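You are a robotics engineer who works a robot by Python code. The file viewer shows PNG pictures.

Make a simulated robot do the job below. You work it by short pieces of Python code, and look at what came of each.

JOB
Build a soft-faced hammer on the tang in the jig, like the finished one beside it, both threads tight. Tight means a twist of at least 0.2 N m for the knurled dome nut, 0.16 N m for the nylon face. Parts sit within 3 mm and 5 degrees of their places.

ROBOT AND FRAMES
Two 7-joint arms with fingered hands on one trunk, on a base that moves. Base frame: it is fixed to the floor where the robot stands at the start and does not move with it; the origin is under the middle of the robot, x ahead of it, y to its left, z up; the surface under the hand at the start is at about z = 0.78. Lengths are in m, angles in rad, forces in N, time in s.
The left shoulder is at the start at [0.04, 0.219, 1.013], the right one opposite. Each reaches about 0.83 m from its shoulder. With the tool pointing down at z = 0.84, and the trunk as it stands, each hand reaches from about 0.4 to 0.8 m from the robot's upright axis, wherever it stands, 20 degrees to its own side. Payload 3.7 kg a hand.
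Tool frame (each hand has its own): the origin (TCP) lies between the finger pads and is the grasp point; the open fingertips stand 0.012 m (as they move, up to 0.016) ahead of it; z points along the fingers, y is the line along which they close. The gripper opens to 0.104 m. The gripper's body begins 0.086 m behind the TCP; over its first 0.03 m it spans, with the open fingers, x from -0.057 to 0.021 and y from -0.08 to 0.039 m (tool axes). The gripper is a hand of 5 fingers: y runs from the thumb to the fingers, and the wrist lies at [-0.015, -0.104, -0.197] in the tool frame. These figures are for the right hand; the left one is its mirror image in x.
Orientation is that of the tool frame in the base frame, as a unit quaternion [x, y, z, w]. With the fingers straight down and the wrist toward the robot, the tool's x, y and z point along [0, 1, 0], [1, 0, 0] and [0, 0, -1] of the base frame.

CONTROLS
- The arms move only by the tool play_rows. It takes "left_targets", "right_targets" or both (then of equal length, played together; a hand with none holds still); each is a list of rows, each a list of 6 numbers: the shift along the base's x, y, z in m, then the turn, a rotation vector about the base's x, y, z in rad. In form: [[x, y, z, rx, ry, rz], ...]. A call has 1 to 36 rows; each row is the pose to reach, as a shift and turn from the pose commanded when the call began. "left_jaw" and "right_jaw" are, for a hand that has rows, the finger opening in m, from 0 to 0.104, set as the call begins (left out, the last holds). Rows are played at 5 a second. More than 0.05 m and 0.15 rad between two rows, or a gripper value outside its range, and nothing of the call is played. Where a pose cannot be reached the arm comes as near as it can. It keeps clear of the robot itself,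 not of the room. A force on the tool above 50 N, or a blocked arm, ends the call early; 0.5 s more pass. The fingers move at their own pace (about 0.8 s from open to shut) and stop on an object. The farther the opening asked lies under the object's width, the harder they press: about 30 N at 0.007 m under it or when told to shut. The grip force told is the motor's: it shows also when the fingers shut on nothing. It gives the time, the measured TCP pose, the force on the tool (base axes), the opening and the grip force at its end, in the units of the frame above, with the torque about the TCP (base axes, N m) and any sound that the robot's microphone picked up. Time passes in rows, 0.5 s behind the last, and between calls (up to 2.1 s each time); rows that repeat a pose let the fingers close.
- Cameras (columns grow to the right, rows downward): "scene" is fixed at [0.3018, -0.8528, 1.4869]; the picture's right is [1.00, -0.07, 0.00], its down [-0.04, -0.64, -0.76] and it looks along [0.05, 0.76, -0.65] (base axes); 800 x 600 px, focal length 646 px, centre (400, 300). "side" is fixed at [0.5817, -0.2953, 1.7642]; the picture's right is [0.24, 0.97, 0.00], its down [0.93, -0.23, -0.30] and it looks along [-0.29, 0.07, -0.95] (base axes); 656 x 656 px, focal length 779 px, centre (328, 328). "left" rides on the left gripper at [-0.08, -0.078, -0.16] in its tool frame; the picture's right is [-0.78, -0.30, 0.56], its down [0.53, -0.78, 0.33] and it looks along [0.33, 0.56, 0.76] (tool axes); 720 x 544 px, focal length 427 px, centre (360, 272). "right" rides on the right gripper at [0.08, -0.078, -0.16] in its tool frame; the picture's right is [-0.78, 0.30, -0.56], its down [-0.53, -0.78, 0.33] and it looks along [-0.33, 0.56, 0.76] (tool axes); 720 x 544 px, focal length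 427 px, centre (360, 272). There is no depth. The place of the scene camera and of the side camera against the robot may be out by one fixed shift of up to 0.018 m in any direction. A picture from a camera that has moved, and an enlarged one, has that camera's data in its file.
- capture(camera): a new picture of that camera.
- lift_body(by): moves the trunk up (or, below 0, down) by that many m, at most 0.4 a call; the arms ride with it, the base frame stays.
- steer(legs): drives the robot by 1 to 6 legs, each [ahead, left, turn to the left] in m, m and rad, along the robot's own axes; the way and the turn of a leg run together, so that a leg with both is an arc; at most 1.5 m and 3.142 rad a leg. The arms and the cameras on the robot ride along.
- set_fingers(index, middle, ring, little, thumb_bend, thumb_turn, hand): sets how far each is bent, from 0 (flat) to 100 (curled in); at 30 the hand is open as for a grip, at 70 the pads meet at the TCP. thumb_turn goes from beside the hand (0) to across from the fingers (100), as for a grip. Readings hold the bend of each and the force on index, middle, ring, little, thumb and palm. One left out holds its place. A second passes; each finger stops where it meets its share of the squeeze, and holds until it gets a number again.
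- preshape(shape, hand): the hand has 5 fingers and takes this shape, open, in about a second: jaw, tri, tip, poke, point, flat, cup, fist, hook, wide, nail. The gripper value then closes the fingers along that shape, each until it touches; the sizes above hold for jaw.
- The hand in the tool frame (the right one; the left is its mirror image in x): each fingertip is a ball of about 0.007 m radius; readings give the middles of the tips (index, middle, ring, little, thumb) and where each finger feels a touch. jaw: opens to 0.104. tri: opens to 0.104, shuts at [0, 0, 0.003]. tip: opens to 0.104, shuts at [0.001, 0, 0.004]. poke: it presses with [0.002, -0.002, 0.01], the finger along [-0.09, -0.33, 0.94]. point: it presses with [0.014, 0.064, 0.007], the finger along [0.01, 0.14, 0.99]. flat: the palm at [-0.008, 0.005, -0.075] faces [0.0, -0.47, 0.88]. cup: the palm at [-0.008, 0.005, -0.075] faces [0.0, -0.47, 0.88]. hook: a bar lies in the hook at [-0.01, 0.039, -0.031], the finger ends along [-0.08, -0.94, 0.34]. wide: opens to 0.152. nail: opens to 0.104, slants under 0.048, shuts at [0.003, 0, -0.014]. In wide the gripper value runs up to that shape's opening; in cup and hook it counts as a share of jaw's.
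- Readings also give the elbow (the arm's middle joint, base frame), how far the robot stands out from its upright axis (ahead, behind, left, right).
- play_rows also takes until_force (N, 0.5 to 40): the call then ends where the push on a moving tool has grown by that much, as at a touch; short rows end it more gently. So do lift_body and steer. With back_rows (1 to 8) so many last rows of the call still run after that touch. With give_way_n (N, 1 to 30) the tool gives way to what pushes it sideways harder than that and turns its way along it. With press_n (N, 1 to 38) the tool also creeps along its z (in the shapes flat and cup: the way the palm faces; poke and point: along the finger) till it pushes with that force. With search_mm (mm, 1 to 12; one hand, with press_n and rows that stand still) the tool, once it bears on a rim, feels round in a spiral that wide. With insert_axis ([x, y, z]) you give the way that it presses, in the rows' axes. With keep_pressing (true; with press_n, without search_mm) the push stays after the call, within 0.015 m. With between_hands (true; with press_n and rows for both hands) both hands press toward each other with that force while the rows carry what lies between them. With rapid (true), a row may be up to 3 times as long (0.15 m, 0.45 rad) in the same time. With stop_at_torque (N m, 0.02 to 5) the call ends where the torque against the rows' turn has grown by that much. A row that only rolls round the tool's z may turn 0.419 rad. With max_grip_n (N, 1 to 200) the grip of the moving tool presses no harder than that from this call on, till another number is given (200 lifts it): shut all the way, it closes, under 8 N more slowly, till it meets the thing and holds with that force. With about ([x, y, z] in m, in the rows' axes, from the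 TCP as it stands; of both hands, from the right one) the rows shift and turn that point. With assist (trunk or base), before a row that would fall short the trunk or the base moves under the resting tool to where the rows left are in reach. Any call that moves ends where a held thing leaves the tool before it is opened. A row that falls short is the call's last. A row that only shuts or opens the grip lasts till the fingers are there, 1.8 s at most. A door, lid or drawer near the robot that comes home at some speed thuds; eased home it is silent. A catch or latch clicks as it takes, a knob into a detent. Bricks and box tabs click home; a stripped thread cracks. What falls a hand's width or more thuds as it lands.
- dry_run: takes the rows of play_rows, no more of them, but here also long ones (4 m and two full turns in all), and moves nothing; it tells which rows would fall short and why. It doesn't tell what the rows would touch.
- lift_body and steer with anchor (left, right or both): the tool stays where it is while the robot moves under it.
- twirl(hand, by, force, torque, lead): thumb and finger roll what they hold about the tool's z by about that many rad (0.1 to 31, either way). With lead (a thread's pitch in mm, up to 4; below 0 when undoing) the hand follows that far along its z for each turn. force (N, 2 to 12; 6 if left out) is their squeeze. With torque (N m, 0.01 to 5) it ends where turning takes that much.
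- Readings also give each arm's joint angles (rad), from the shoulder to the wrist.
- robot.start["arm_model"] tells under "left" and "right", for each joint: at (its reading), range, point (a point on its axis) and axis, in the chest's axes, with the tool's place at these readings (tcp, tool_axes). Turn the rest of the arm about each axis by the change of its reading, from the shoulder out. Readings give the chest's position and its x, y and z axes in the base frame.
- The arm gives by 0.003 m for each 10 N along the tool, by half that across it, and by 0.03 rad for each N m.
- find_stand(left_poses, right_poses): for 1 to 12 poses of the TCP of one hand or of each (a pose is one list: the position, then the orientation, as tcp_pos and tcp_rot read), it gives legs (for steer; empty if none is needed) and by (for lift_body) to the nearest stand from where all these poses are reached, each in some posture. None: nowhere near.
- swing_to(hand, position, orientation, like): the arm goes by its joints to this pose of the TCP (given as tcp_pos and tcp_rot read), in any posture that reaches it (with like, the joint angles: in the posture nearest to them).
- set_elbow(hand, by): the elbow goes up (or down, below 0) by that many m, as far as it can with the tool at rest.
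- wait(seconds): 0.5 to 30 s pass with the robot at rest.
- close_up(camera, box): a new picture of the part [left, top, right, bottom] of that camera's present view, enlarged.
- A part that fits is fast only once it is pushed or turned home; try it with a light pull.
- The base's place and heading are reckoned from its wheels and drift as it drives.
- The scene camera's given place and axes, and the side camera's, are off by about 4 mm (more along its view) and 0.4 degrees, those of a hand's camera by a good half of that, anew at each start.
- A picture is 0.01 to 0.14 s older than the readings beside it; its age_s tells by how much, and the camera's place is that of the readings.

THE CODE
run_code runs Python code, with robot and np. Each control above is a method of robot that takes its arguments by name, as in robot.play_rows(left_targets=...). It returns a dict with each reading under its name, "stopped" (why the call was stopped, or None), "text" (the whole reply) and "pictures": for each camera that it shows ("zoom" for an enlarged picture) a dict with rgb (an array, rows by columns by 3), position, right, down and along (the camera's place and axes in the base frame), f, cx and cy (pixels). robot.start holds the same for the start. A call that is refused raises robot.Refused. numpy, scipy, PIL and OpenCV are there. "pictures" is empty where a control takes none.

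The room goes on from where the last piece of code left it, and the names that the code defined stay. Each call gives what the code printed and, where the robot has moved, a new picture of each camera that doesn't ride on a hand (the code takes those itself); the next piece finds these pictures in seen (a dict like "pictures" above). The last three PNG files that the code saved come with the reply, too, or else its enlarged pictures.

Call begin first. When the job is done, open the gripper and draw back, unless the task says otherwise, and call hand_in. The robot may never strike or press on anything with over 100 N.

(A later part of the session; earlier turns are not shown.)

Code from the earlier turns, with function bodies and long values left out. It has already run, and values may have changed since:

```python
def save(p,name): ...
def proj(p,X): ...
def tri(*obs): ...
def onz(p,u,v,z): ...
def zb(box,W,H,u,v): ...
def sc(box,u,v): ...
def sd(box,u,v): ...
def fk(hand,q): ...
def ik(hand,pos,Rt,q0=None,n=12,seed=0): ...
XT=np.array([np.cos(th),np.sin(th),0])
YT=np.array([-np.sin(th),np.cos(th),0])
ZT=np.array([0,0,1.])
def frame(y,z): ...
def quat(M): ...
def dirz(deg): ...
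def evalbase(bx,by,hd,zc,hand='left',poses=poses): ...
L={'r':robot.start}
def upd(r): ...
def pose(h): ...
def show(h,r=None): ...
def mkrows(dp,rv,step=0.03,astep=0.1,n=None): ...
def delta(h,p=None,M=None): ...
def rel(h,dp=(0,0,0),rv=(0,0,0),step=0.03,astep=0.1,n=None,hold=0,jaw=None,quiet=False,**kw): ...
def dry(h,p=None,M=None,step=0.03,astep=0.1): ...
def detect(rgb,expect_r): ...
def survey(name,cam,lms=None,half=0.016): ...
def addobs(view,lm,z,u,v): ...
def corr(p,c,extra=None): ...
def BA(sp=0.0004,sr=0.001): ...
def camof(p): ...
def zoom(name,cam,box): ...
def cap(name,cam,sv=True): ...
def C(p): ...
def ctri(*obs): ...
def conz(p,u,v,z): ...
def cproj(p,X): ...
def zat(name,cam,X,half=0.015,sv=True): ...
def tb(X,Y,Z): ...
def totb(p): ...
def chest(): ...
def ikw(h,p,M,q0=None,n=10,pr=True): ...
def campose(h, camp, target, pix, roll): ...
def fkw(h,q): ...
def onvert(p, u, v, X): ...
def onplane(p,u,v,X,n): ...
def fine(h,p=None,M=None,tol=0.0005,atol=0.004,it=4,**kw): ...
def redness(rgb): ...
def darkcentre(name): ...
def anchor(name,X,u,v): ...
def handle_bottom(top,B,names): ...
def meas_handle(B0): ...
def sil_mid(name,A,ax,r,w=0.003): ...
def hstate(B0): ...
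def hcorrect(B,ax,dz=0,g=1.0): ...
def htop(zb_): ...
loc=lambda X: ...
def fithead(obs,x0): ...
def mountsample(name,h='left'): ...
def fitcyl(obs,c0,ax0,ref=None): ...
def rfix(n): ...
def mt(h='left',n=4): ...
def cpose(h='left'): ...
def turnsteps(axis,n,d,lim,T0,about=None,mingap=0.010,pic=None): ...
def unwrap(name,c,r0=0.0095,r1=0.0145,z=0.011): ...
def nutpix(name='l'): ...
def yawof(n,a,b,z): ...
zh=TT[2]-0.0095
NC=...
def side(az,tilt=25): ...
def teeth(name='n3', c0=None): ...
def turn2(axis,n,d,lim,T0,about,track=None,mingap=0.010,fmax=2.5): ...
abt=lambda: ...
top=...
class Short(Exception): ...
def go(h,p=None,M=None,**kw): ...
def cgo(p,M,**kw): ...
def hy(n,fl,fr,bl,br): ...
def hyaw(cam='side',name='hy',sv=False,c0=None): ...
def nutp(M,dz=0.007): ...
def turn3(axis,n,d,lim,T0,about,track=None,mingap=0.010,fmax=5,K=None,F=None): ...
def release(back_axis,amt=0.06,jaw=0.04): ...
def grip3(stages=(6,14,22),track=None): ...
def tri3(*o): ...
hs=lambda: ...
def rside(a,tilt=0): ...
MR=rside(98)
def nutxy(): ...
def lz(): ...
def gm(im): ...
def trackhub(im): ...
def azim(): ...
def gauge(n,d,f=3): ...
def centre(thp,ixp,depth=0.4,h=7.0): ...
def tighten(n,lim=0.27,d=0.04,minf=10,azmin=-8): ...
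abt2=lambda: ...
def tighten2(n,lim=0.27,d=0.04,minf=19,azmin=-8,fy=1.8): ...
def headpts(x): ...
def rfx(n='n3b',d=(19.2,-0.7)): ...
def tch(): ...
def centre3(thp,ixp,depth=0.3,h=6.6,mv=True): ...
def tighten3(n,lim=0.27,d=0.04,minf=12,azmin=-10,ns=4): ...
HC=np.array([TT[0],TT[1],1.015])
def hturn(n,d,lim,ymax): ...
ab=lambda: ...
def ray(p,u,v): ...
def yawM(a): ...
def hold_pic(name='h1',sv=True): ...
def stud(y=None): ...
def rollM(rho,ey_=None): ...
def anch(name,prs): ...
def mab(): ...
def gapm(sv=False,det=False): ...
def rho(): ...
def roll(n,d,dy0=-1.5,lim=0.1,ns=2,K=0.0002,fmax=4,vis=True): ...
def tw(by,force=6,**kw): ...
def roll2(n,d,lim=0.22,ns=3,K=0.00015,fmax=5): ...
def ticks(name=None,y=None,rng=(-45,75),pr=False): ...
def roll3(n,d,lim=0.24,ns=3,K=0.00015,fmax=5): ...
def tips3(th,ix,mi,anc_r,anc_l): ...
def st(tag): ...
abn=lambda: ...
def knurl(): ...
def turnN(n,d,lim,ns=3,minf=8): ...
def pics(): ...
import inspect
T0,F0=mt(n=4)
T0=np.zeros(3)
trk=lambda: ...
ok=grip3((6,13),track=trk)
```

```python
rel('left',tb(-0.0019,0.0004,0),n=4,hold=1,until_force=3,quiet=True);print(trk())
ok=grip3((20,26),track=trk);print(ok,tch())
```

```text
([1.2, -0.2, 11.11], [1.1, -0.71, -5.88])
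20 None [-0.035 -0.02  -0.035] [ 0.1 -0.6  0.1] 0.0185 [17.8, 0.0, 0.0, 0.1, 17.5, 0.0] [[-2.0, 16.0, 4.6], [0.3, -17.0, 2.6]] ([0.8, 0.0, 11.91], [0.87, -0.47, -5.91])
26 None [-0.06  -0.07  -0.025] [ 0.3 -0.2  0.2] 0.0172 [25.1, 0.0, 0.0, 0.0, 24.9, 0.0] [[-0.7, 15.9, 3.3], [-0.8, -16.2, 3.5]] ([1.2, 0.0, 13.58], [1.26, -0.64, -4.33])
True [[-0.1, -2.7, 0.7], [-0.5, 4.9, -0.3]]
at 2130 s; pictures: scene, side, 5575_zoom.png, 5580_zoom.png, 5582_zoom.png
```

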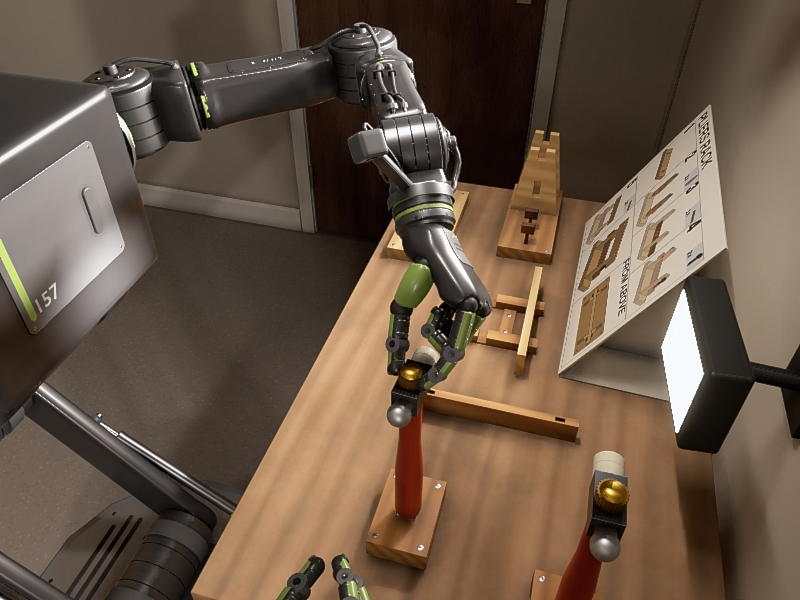

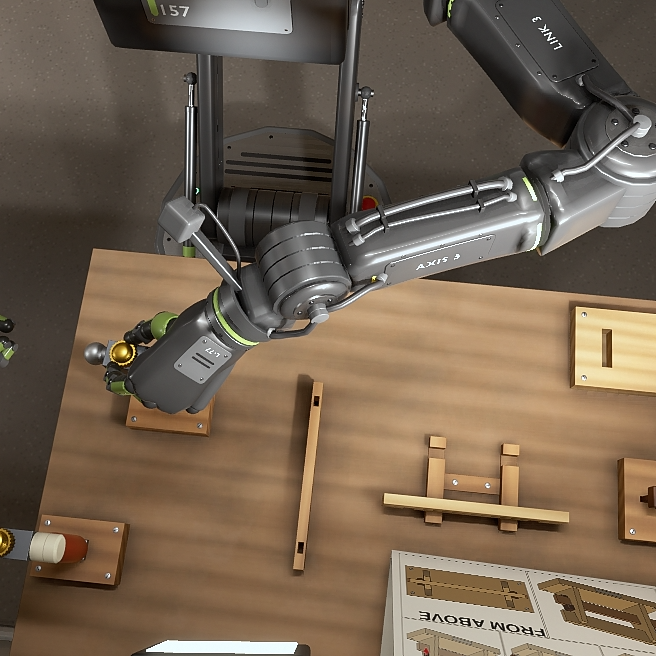

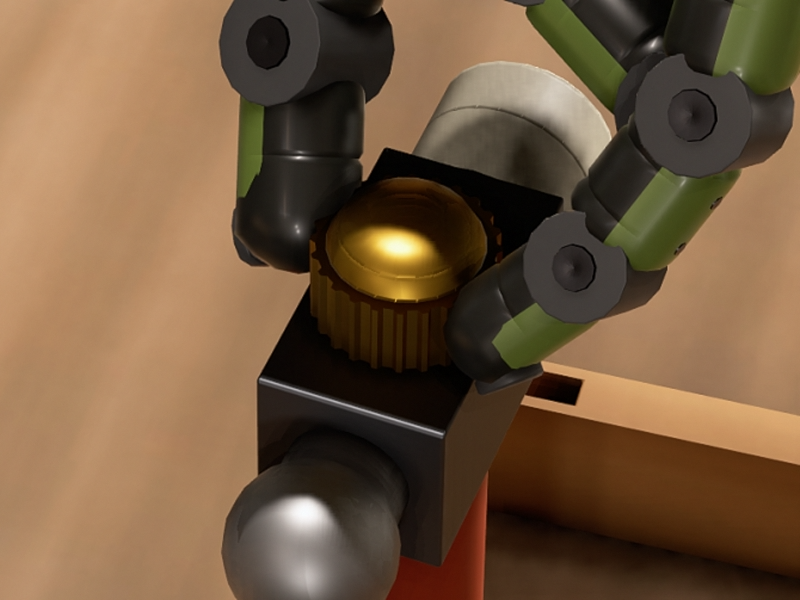

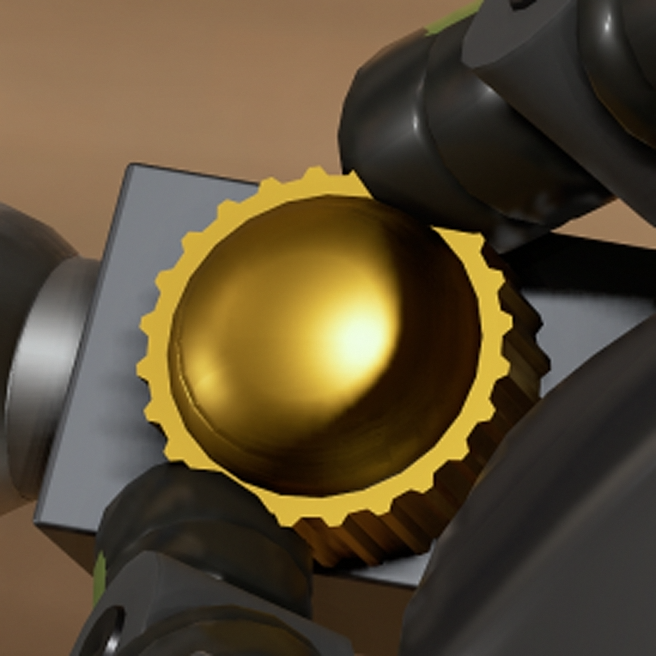

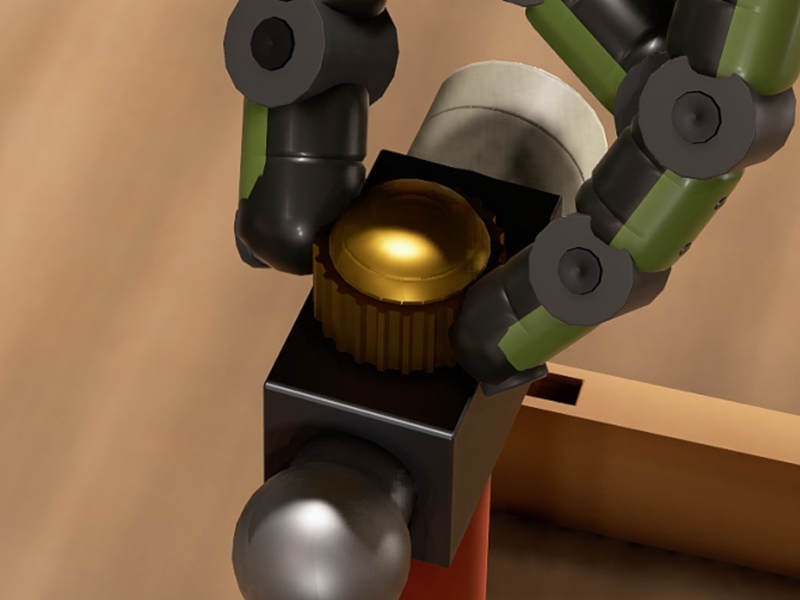

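```python
def loosen3(n,lim=0.36,d=0.04,minf=14,azmax=16,ns=4):
    c0=teeth();F=totb(np.array(L['r']['left_mean force']))
    for i in range(n):
        if azim()+np.degrees(d)>azmax+0.5: print('end of stroke');break
        dp=np.clip(np.array([0,0,F[2]*0.00012]),-0.0005,0.0005)
        r=rel('left',tb(*dp),ZT*d,n=2,hold=1,quiet=True,about=list(map(float,abt2())));Tq,Fw=mt(n=ns);F=totb(Fw);r2=L['r'];ft=np.array(r2['left_fingertips'])
        t=((Tq-T0)-np.cross(abt2(),Fw))[2];c=teeth();y=hyaw('scene')[0][2]
        print('az %.1f'%azim(),r['stopped'],'twist %.3f'%t,'F',np.round(F,1),r2['left_finger forces'][0],r2['left_finger forces'][4],np.round(ft[[0,4]]*1000,1).tolist(),[float(x) for x in c[:3]],y,tch())
        if r['stopped'] or -t>lim or abs(c[1]-c0[1])>1.7 or abs(c[0]-c0[0])>2.5 or min(r2['left_finger forces'][0],r2['left_finger forces'][4])<minf or np.linalg.norm(F)>4 or min(ft[0,0],ft[4,0])<-0.003: print('halt');break
loosen3(5)
```

```text
az -17.0 None twist -0.052 F [0.2 0.2 0.2] 25.4 25.3 [[-0.7, 15.9, 3.3], [-0.8, -16.2, 3.5]] [0.8, 0.0, 14.67] -3.16 [[-0.3, -2.4, 1.9], [-0.1, 5.1, -0.6]]
az -15.1 None twist -0.119 F [-0.1 -0.6  0.3] 26.2 26.0 [[0.0, 15.9, 3.9], [-0.4, -16.0, 3.1]] [0.8, 0.4, 0.64] -2.12 [[0.1, -2.4, 0.3], [0.1, 5.3, 0.3]]
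az -13.2 None twist -0.149 F [ 0.1 -0.8  0.8] 26.8 26.3 [[0.0, 15.9, 3.9], [-0.3, -16.5, 0.8]] [0.4, 0.8, 0.96] -1.94 [[-0.1, -3.0, -1.1], [-0.4, 6.2, 2.3]]
az -10.5 None twist -0.192 F [ 0.1 -1.   0.8] 27.1 26.7 [[0.0, 15.9, 3.9], [1.0, -15.8, 2.6]] [0.4, 1.2, 1.3] -1.86 [[0.4, -2.0, -0.5], [-0.7, 4.8, -1.1]]
az -8.5 None twist -0.256 F [-0.4 -0.8  0.7] 27.0 27.2 [[0.0, 15.9, 3.9], [1.0, -15.8, 2.6]] [0.8, 1.0, 1.76] -1.82 [[1.2, -2.6, -1.2], [-1.0, 4.6, 1.1]]
at 2144 s; pictures: scene, side, 5621_zoom.png, 5628_zoom.png, 5630_zoom.png
```

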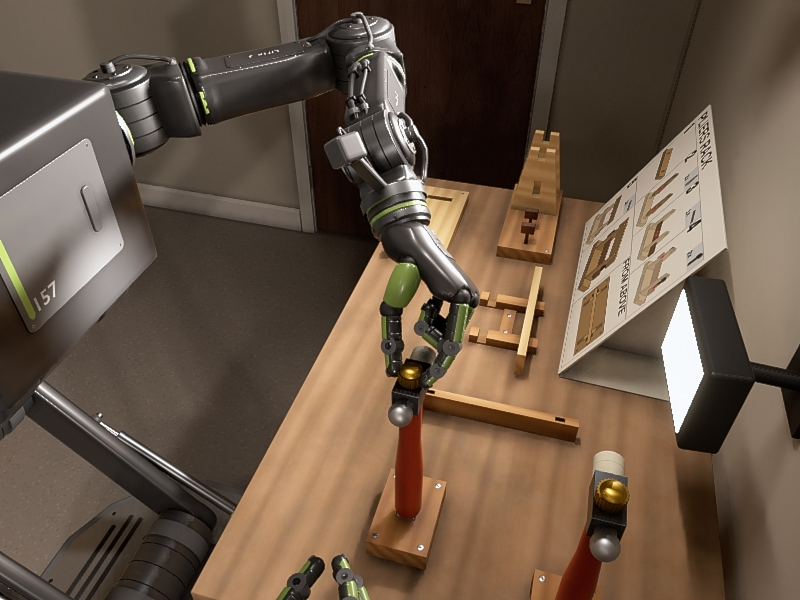

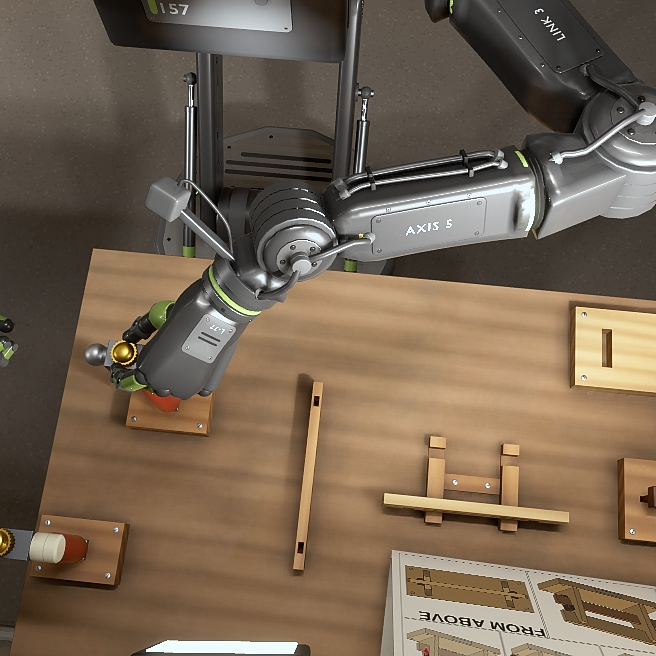

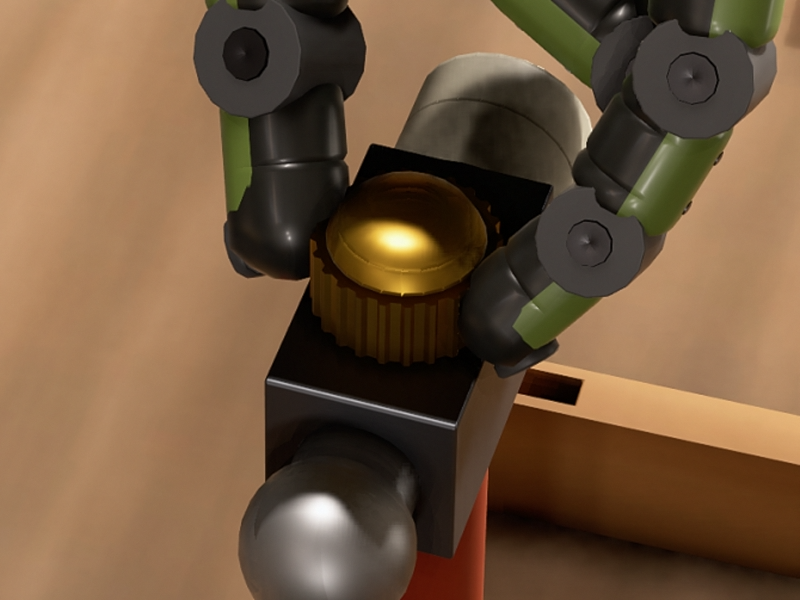

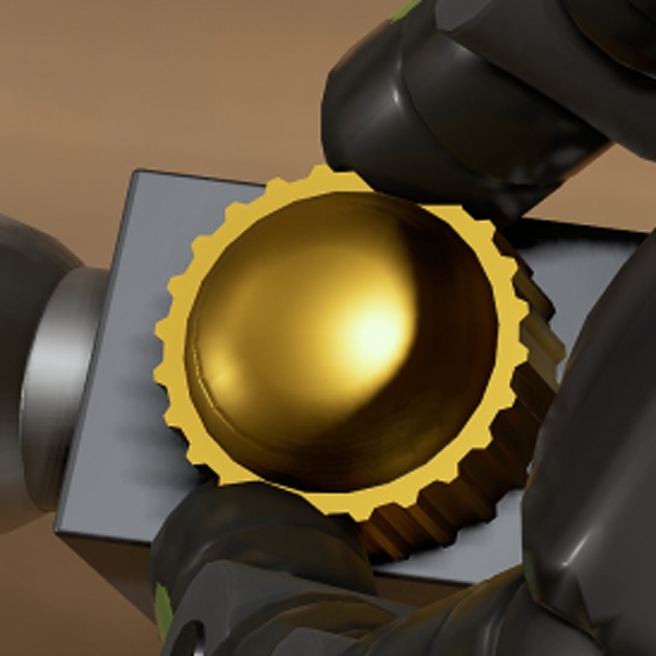

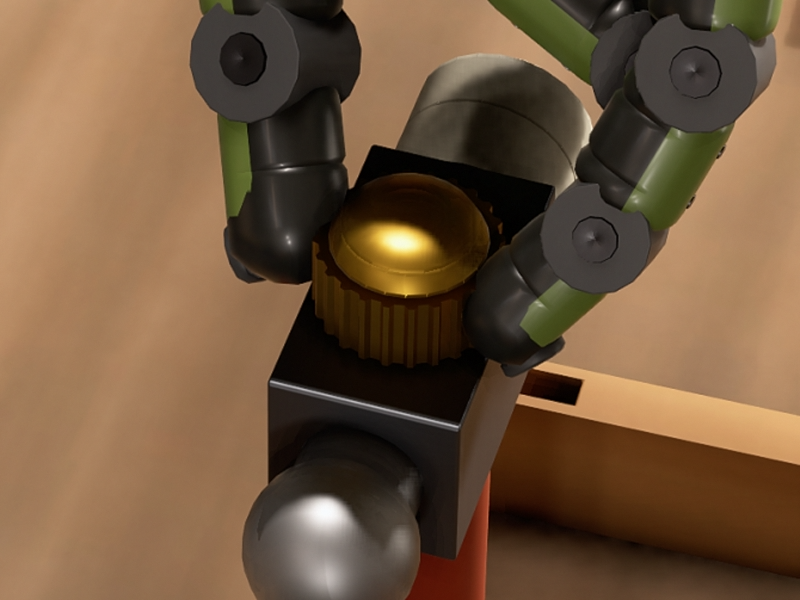

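```python
loosen3(5,lim=0.40)
```

```text
az -6.5 None twist -0.276 F [ 0.1 -0.6  0.7] 27.5 27.5 [[0.0, 15.9, 3.9], [1.0, -15.8, 2.6]] [0.4, 0.6, 2.97] -1.69 [[-0.7, -3.6, -1.2], [-1.5, 4.6, 0.4]]
az -4.0 None twist -0.263 F [ 0.1 -0.3  0.2] 26.8 26.7 [[0.0, 15.9, 3.9], [-0.1, -15.8, 3.6]] [0.4, 0.4, 6.4] -0.96 [[0.1, -3.1, -1.2], [-1.0, 3.3, 0.1]]
az -1.5 None twist -0.221 F [-0.3 -0.9 -0. ] 26.0 26.1 [[0.0, 15.9, 3.9], [-1.1, -16.8, 3.5]] [1.0, 1.0, 9.97] -1.65 [[-0.6, -3.9, 0.0], [-0.2, 4.9, 0.1]]
az 0.4 None twist -0.218 F [ 0.6 -1.   0.7] 25.9 25.2 [[0.0, 15.9, 3.9], [0.0, -15.5, 3.1]] [0.0, 1.4, 10.88] -1.61 [[0.2, -2.6, -1.5], [0.5, 2.7, -0.4]]
az 2.9 None twist -0.232 F [ 0.4 -1.   1.1] 26.0 25.4 [[0.0, 15.9, 3.9], [0.0, -15.5, 3.1]] [0.0, 1.4, 12.54] -1.34 [[-0.6, -3.7, -0.6], [0.0, 3.5, -0.5]]
at 2159 s; pictures: scene, side, 5669_zoom.png, 5676_zoom.png, 5678_zoom.png
```

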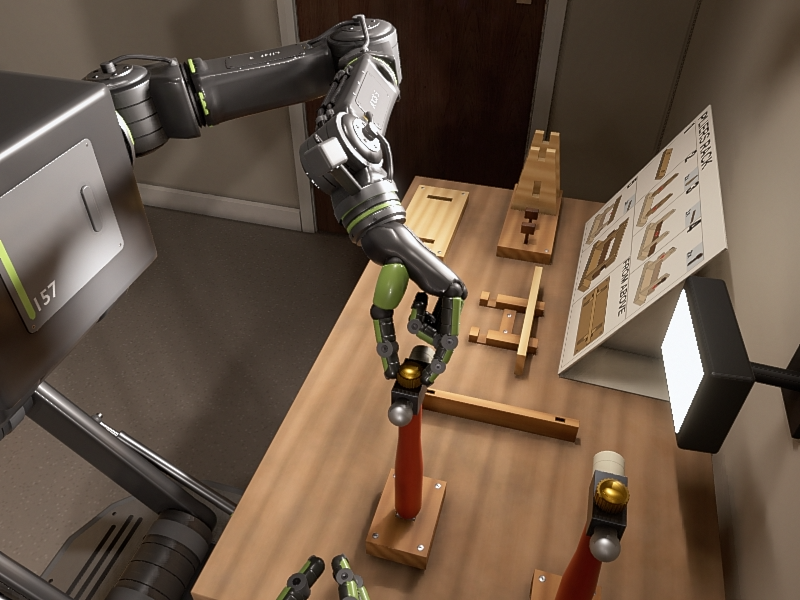

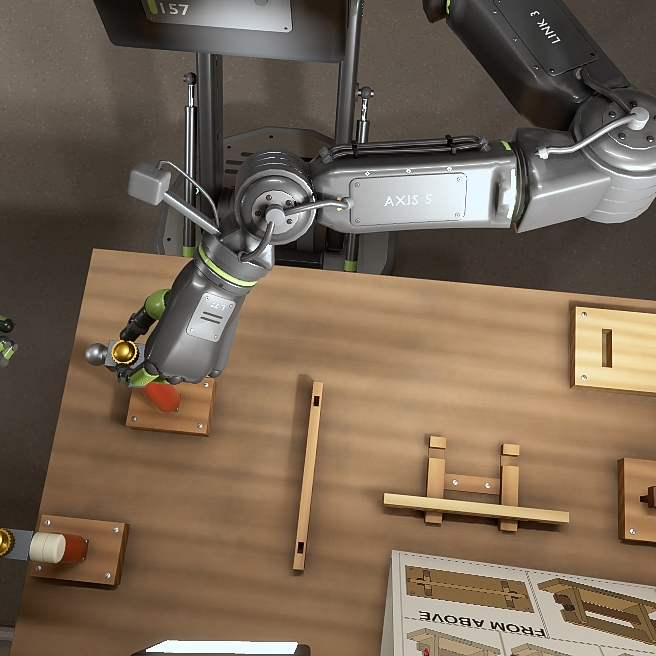

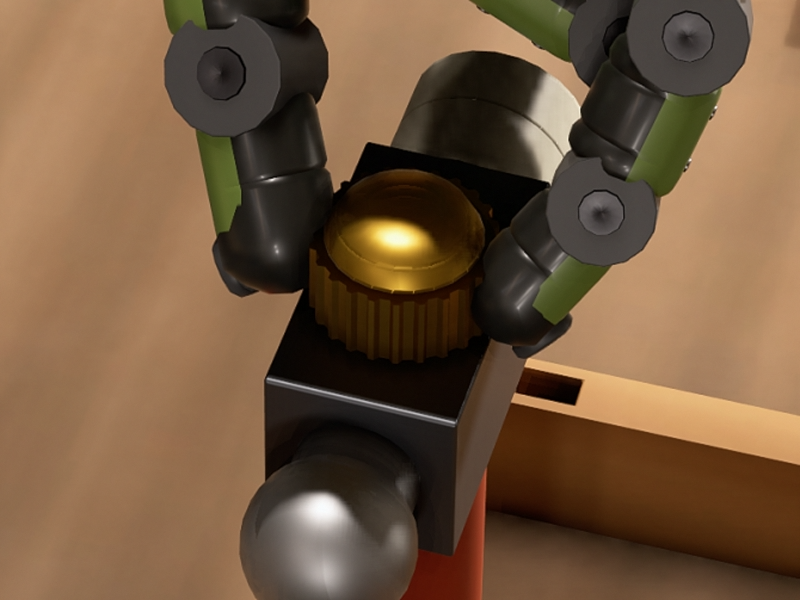

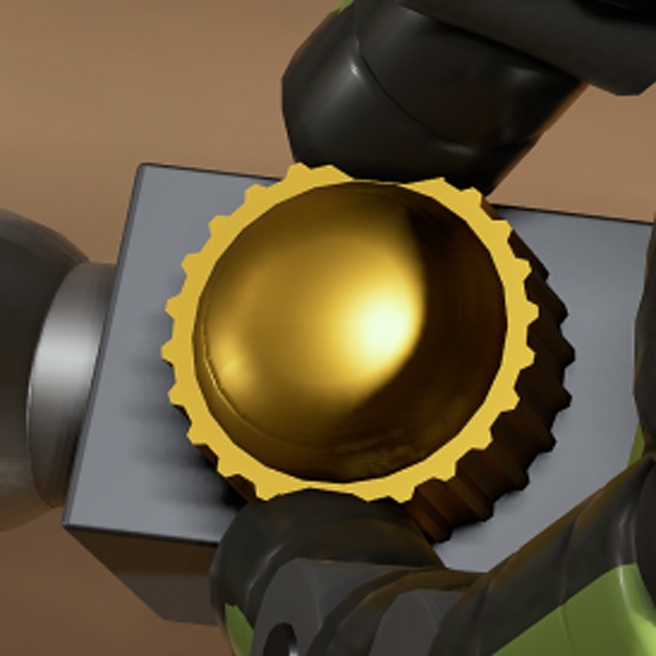

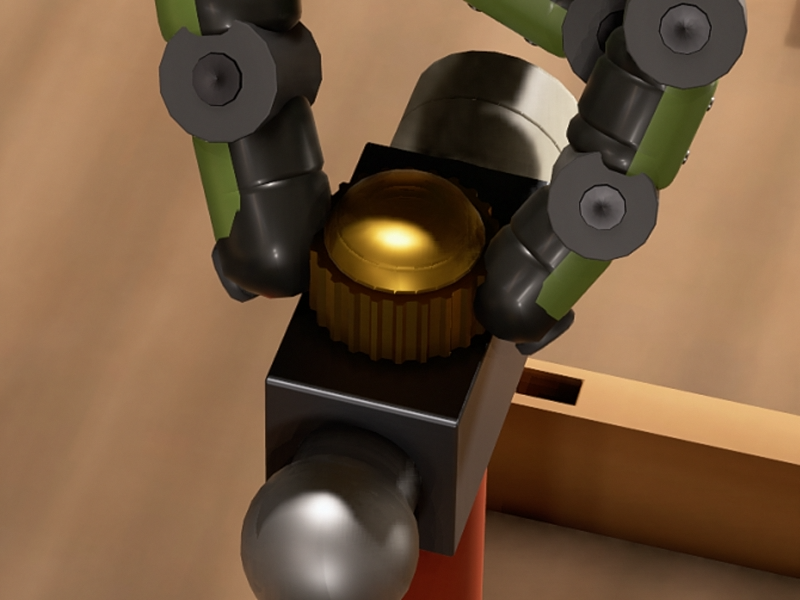

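```python
loosen3(5,lim=0.40,azmax=14)
```

```text
az 5.0 None twist -0.206 F [-0.  -0.7  0.6] 25.5 25.7 [[0.0, 15.9, 3.9], [0.0, -15.5, 3.1]] [0.6, 0.8, 0.04] -1.29 [[-0.3, -2.5, -1.0], [-0.4, 3.7, 0.6]]
az 7.4 None twist -0.229 F [ 0.1 -0.9  0.6] 25.6 25.5 [[0.0, 15.9, 3.9], [0.0, -15.5, 3.1]] [0.4, 1.4, 2.3] -1.11 [[-0.1, -2.8, -0.8], [-0.3, 3.8, -0.5]]
az 9.9 None twist -0.223 F [ 0.2 -0.3  0.6] 25.6 25.6 [[0.0, 15.9, 3.9], [0.0, -15.5, 3.1]] [0.4, 0.6, 4.84] -1.02 [[0.4, -2.5, -0.8], [0.1, 4.3, -0.9]]
az 12.0 None twist -0.202 F [ 0.3 -0.9  0.4] 25.4 25.2 [[0.0, 15.9, 3.9], [0.0, -15.5, 3.1]] [0.2, 1.2, 7.31] -1.12 [[0.2, -3.3, -1.1], [-0.1, 3.1, -0.7]]
az 14.3 None twist -0.201 F [-0.  -1.   0.5] 25.1 25.1 [[0.0, 15.9, 3.9], [0.0, -15.5, 3.1]] [0.2, 1.4, 10.24] -1.13 [[0.2, -2.7, -1.3], [-0.8, 3.9, 0.1]]
at 2172 s; pictures: scene, side, 5717_zoom.png, 5724_zoom.png, 5726_zoom.png
```

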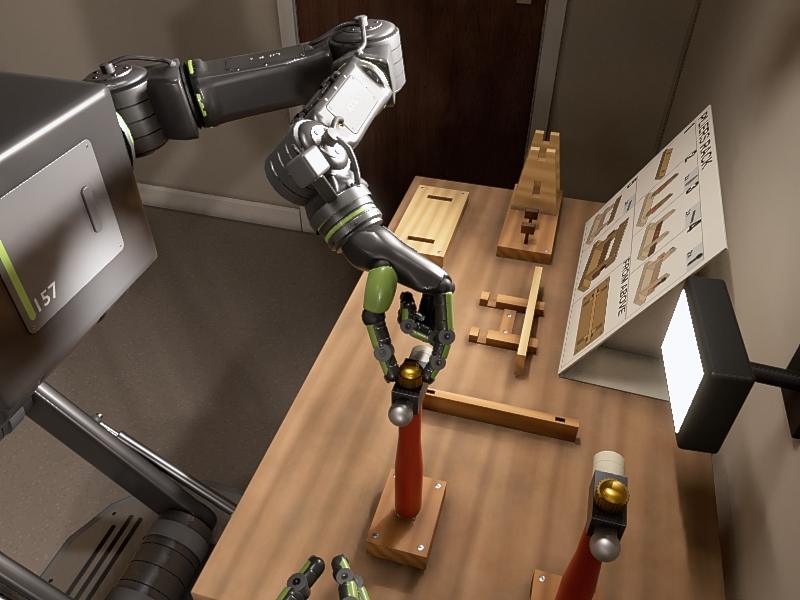

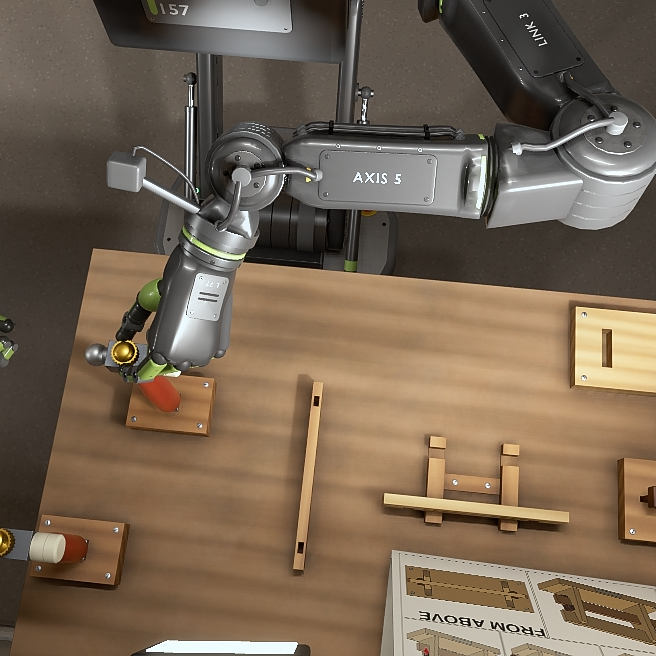

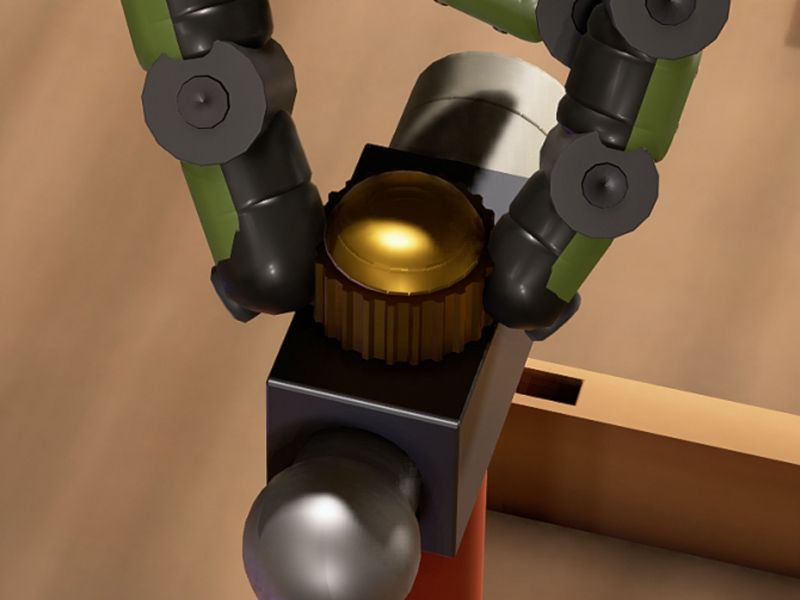

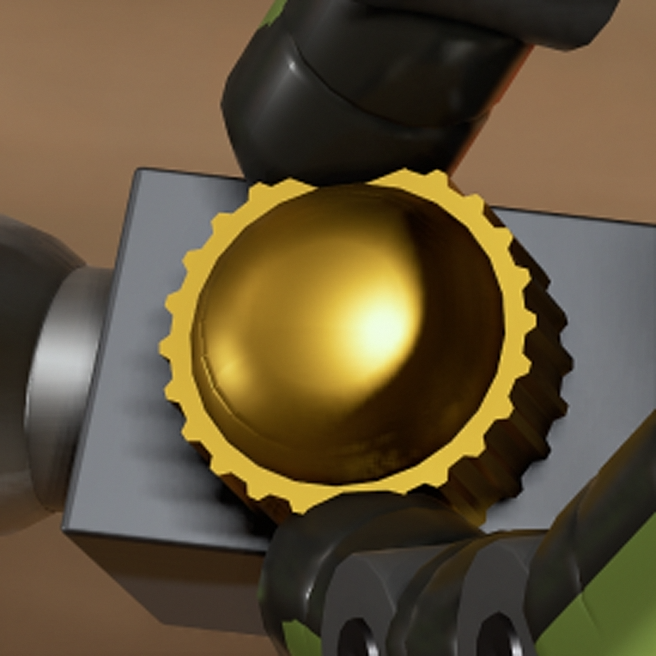

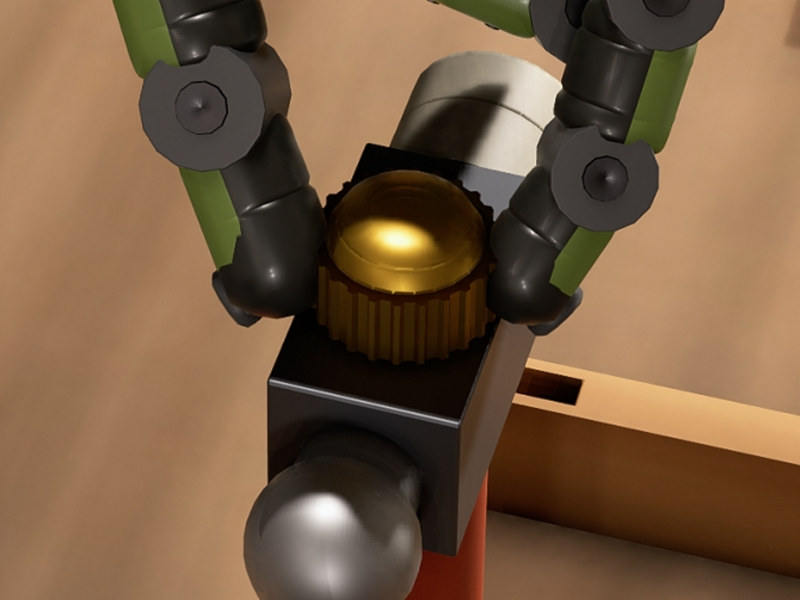

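```python
print(hs(),hyaw('side')[0])
for k in range(3):
    loosen3(1,lim=0.3,d=0.035,azmax=30)
    ys=hyaw('side')[0];print('   side',ys)
    if ys[2]>2.5 or min(L['r']['left_finger forces'][0],L['r']['left_finger forces'][4])<20: break
pics()
```

```text
[0.56, 0.74, -1.12] [0.36, 1.62, -0.72]
az 16.3 None twist -0.152 F [ 0.7 -0.6 -2.2] 24.8 24.0 [[0.0, 15.9, 3.9], [0.0, -15.5, 3.1]] [-0.6, 0.8, 12.94] -1.06 [[0.2, -2.5, -0.8], [-0.8, 3.2, 0.3]]
   side [-0.31, 1.16, -0.73]
az 18.3 None twist -0.159 F [ 0.6 -0.2 -0.1] 24.6 24.2 [[0.0, 15.9, 3.9], [0.0, -15.5, 3.1]] [-0.2, 0.6, 0.35] -0.87 [[0.1, -3.3, -0.8], [-0.6, 3.1, -0.5]]
   side [-0.05, 0.97, -0.62]
az 20.9 None twist -0.119 F [ 0.5 -0.8  0.2] 25.1 24.7 [[0.0, 15.9, 3.9], [0.5, -15.7, 2.7]] [-0.4, 1.2, 3.02] -0.96 [[0.1, -3.1, -1.3], [-1.5, 4.0, 0.0]]
   side [-0.13, 1.61, -0.64]
at 2181 s; pictures: scene, side, n1b.png, n2b.png, n3b.png
```

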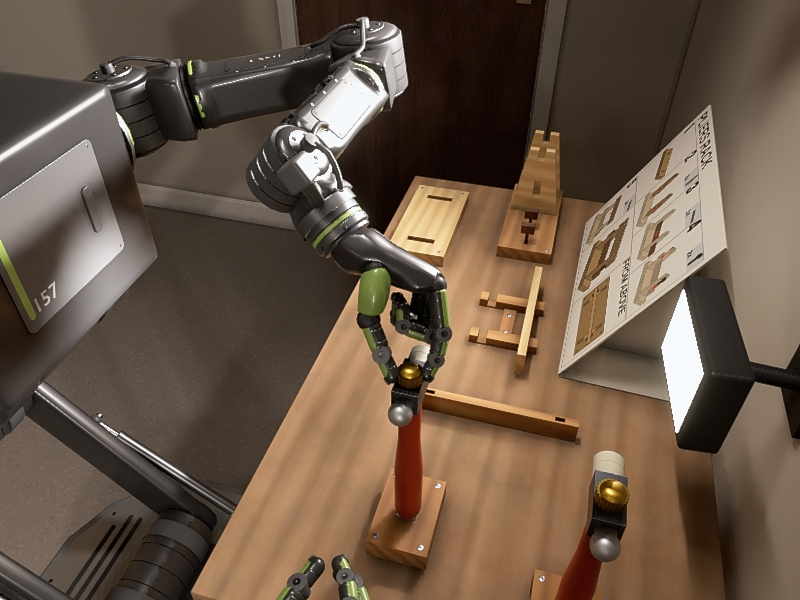

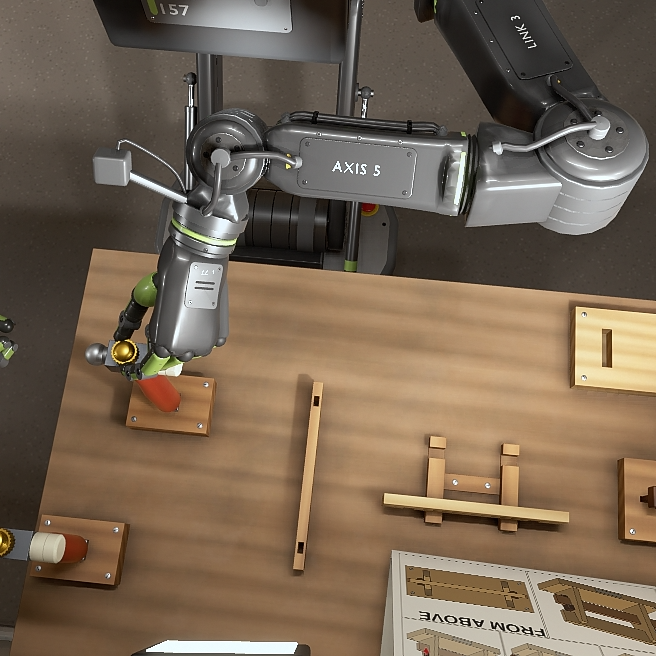

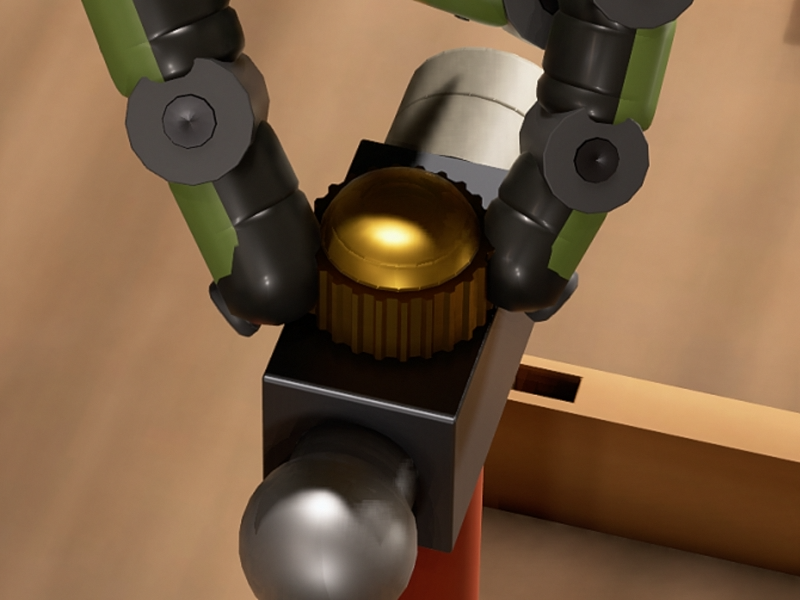

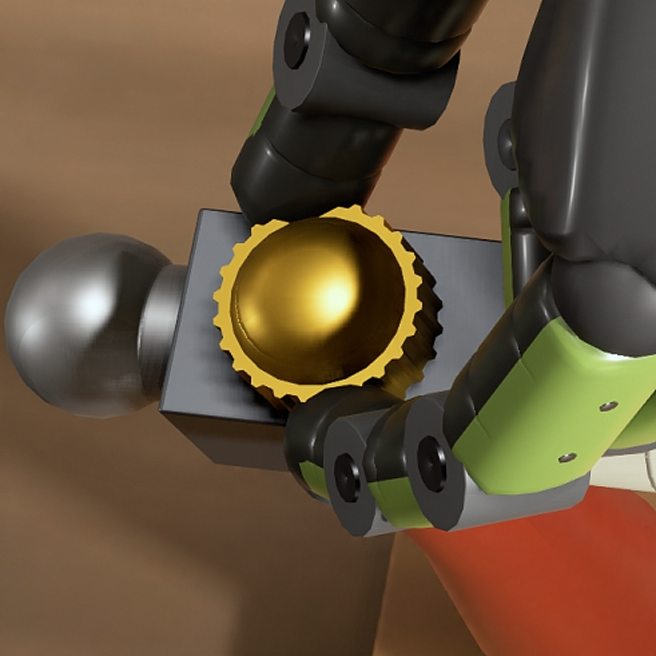

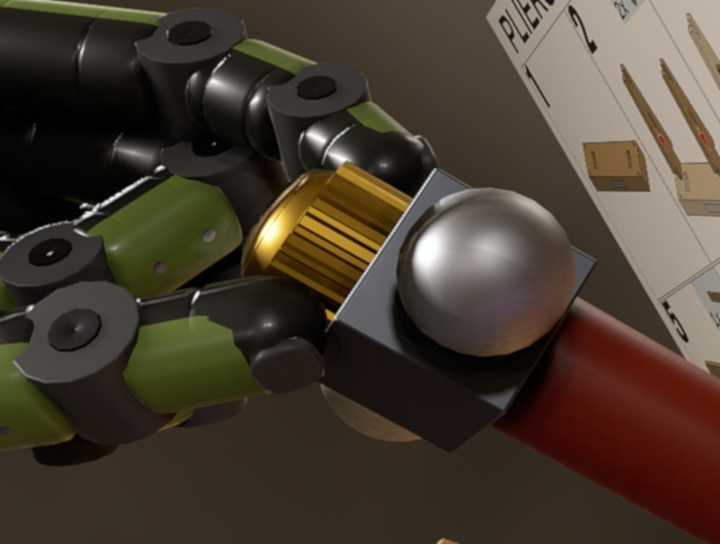

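```python
print('MR in table axes',np.round(np.array([totb(MR[:,i]) for i in range(3)]),2))
p,M=pose('right');print(p,np.round(totb(p-NC)*1000,1),np.round(np.array([totb(M[:,i]) for i in range(3)]),2))
r=L['r'];print(r['right_fingertips'],r['right_finger_gap'],r['right_joint_angles'] if 'right_joint_angles' in r else [k for k in r if k.startswith('right')])
print(NC,zh,HC,top)
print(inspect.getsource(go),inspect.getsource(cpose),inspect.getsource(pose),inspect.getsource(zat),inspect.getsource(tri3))
```

```text
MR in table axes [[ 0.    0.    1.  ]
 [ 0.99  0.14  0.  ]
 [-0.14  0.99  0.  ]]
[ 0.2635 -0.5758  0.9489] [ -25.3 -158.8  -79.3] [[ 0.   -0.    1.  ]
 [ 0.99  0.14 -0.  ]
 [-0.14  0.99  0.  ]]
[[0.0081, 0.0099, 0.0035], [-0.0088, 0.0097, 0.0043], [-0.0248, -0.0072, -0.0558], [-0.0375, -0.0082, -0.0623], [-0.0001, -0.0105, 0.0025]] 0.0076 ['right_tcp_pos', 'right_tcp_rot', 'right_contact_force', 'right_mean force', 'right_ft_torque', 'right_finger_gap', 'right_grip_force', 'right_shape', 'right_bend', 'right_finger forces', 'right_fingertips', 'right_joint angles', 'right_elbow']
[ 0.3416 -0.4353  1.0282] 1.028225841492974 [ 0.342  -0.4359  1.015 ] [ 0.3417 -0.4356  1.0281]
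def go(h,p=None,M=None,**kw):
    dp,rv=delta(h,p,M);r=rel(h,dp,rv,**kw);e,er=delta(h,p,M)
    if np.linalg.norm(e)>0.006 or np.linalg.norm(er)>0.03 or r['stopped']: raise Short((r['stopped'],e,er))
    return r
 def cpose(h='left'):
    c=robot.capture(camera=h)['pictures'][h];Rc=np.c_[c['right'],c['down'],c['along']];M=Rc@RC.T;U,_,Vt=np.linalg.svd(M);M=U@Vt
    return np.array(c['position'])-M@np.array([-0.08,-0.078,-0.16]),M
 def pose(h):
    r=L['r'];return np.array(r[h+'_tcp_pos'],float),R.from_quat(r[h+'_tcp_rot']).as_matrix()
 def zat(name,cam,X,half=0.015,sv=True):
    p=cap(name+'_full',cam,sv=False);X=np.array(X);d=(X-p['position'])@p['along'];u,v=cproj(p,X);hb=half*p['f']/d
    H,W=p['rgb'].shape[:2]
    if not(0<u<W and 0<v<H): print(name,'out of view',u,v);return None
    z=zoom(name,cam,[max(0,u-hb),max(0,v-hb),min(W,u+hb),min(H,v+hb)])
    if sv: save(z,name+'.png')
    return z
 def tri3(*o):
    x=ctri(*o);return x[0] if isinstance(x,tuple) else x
at 2181 s; pictures: none, as the robot has not moved
```

```python
rfx()
BALL=tri3(('n1b',328,541),('n2b',98,324),('n3b',486,271));print(np.round(totb(BALL-NC)*1000,1))
rel('left',[0,0,0],-ZT*0.06,n=3,hold=1,quiet=True,about=list(map(float,abt2())));Tq,F=mt(n=2);print(azim(),Tq,totb(F),trk())
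pr=BALL-MR@np.array([0,0,0.003+0.045])
dp=pr-pose('right')[0];print(np.round(totb(dp)*1000,1))
d=robot.dry_run(right_targets=[[0,0,float(dp[2]),0,0,0],[*map(float,dp),0,0,0],[*map(float,dp+MR[:,2]*0.045),0,0,0],[*map(float,dp+MR[:,2]*0.045+XT*0.015),0,0,0]]);print(d['text'])
```

```text
[ -0.3 -32.2 -12.4]
17.50352104775777 [ 0.01  -0.04  -0.025] [-0.1704 -0.3068 -1.795 ] ([0.6, 1.8, 2.63], [0.89, 1.27, -1.25])
[31.6 79.1 66.9]
every row is in reach
right fingertips at the last pose, as now bent (base frame): [[0.353, -0.471, 1.024], [0.353, -0.471, 1.007], [0.324, -0.526, 0.991], [0.322, -0.531, 0.979], [0.333, -0.467, 1.016]]
at 2183 s; pictures: scene, side, 5782_zoom.png, 5784_zoom.png
```

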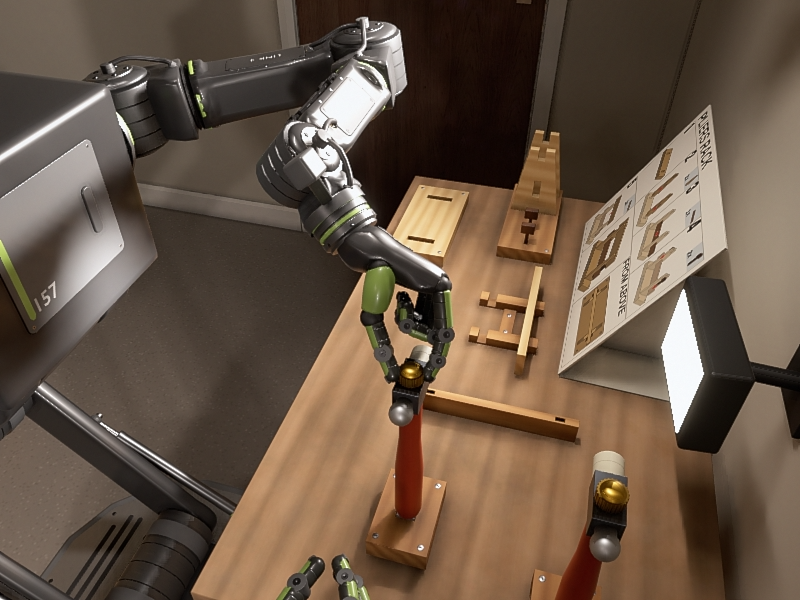

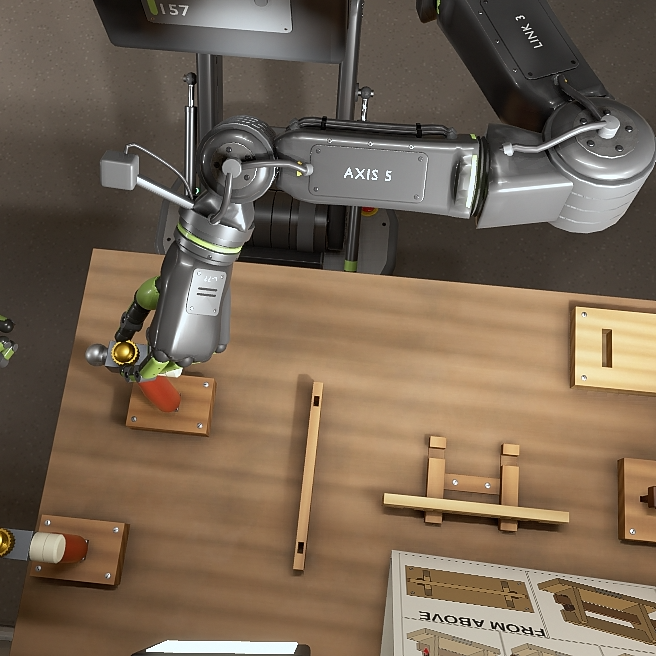

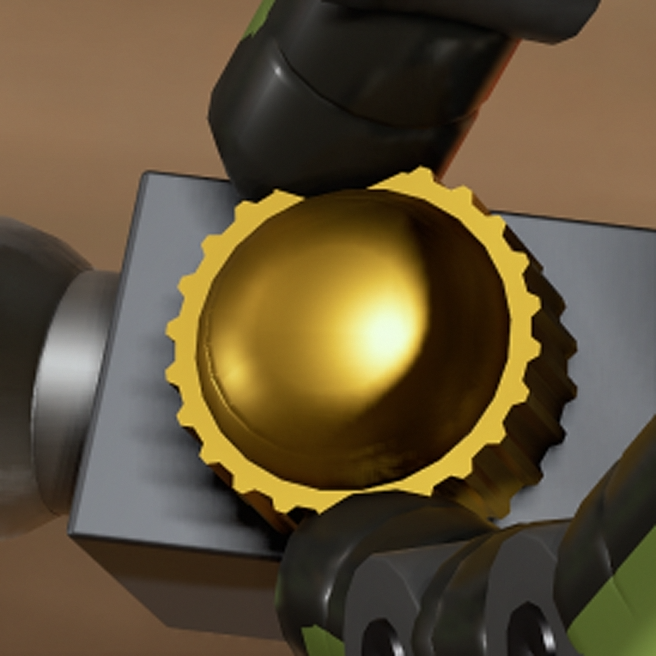

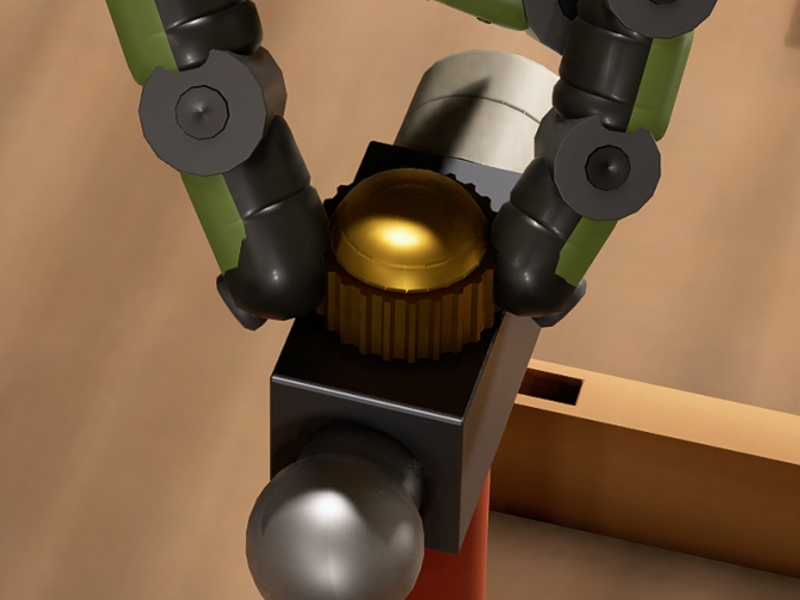

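```python
def rl(): r=L['r'];return np.round(totb(np.array(r['left_contact_force'])),1),r['left_finger forces'][0],r['left_finger forces'][4],r['chest position'][2]
for k in range(3):
    r=rel('right',dp/3,n=8,hold=1,jaw=0.042,max_grip_n=15,quiet=True);print(r['stopped'],rl(),[float(x) for x in teeth()[:3]])
    if r['stopped'] or np.linalg.norm(rl()[0])>4: break
print(np.round(totb(pose('right')[0]-NC)*1000,1),L['r']['right_fingertips'])
Xc=BALL-YT*0.02
zat('n1b','scene',Xc,0.06);zat('n2b','side',Xc,0.06);zat('n3b','right',Xc,0.06)
```

```text
None (array([ 0.2,  0.2, -0.9]), 24.0, 24.2, 1.128) [0.6, 1.6, 2.67]
None (array([ 0.5, -0.7, -0.4]), 24.1, 24.1, 1.1278) [0.6, 1.6, 2.73]
None (array([-0.6,  0.3, -1.9]), 24.0, 24.1, 1.1278) [0.4, 1.6, 2.7]
[  5.3 -80.  -13. ] [[0.008, 0.0281, 0.004], [-0.0094, 0.0281, 0.0046], [-0.0248, -0.0072, -0.0558], [-0.0375, -0.0082, -0.0623], [-0.0005, -0.0288, 0.003]]
at 2189 s; pictures: scene, side, n1b.png, n2b.png, n3b.png
```

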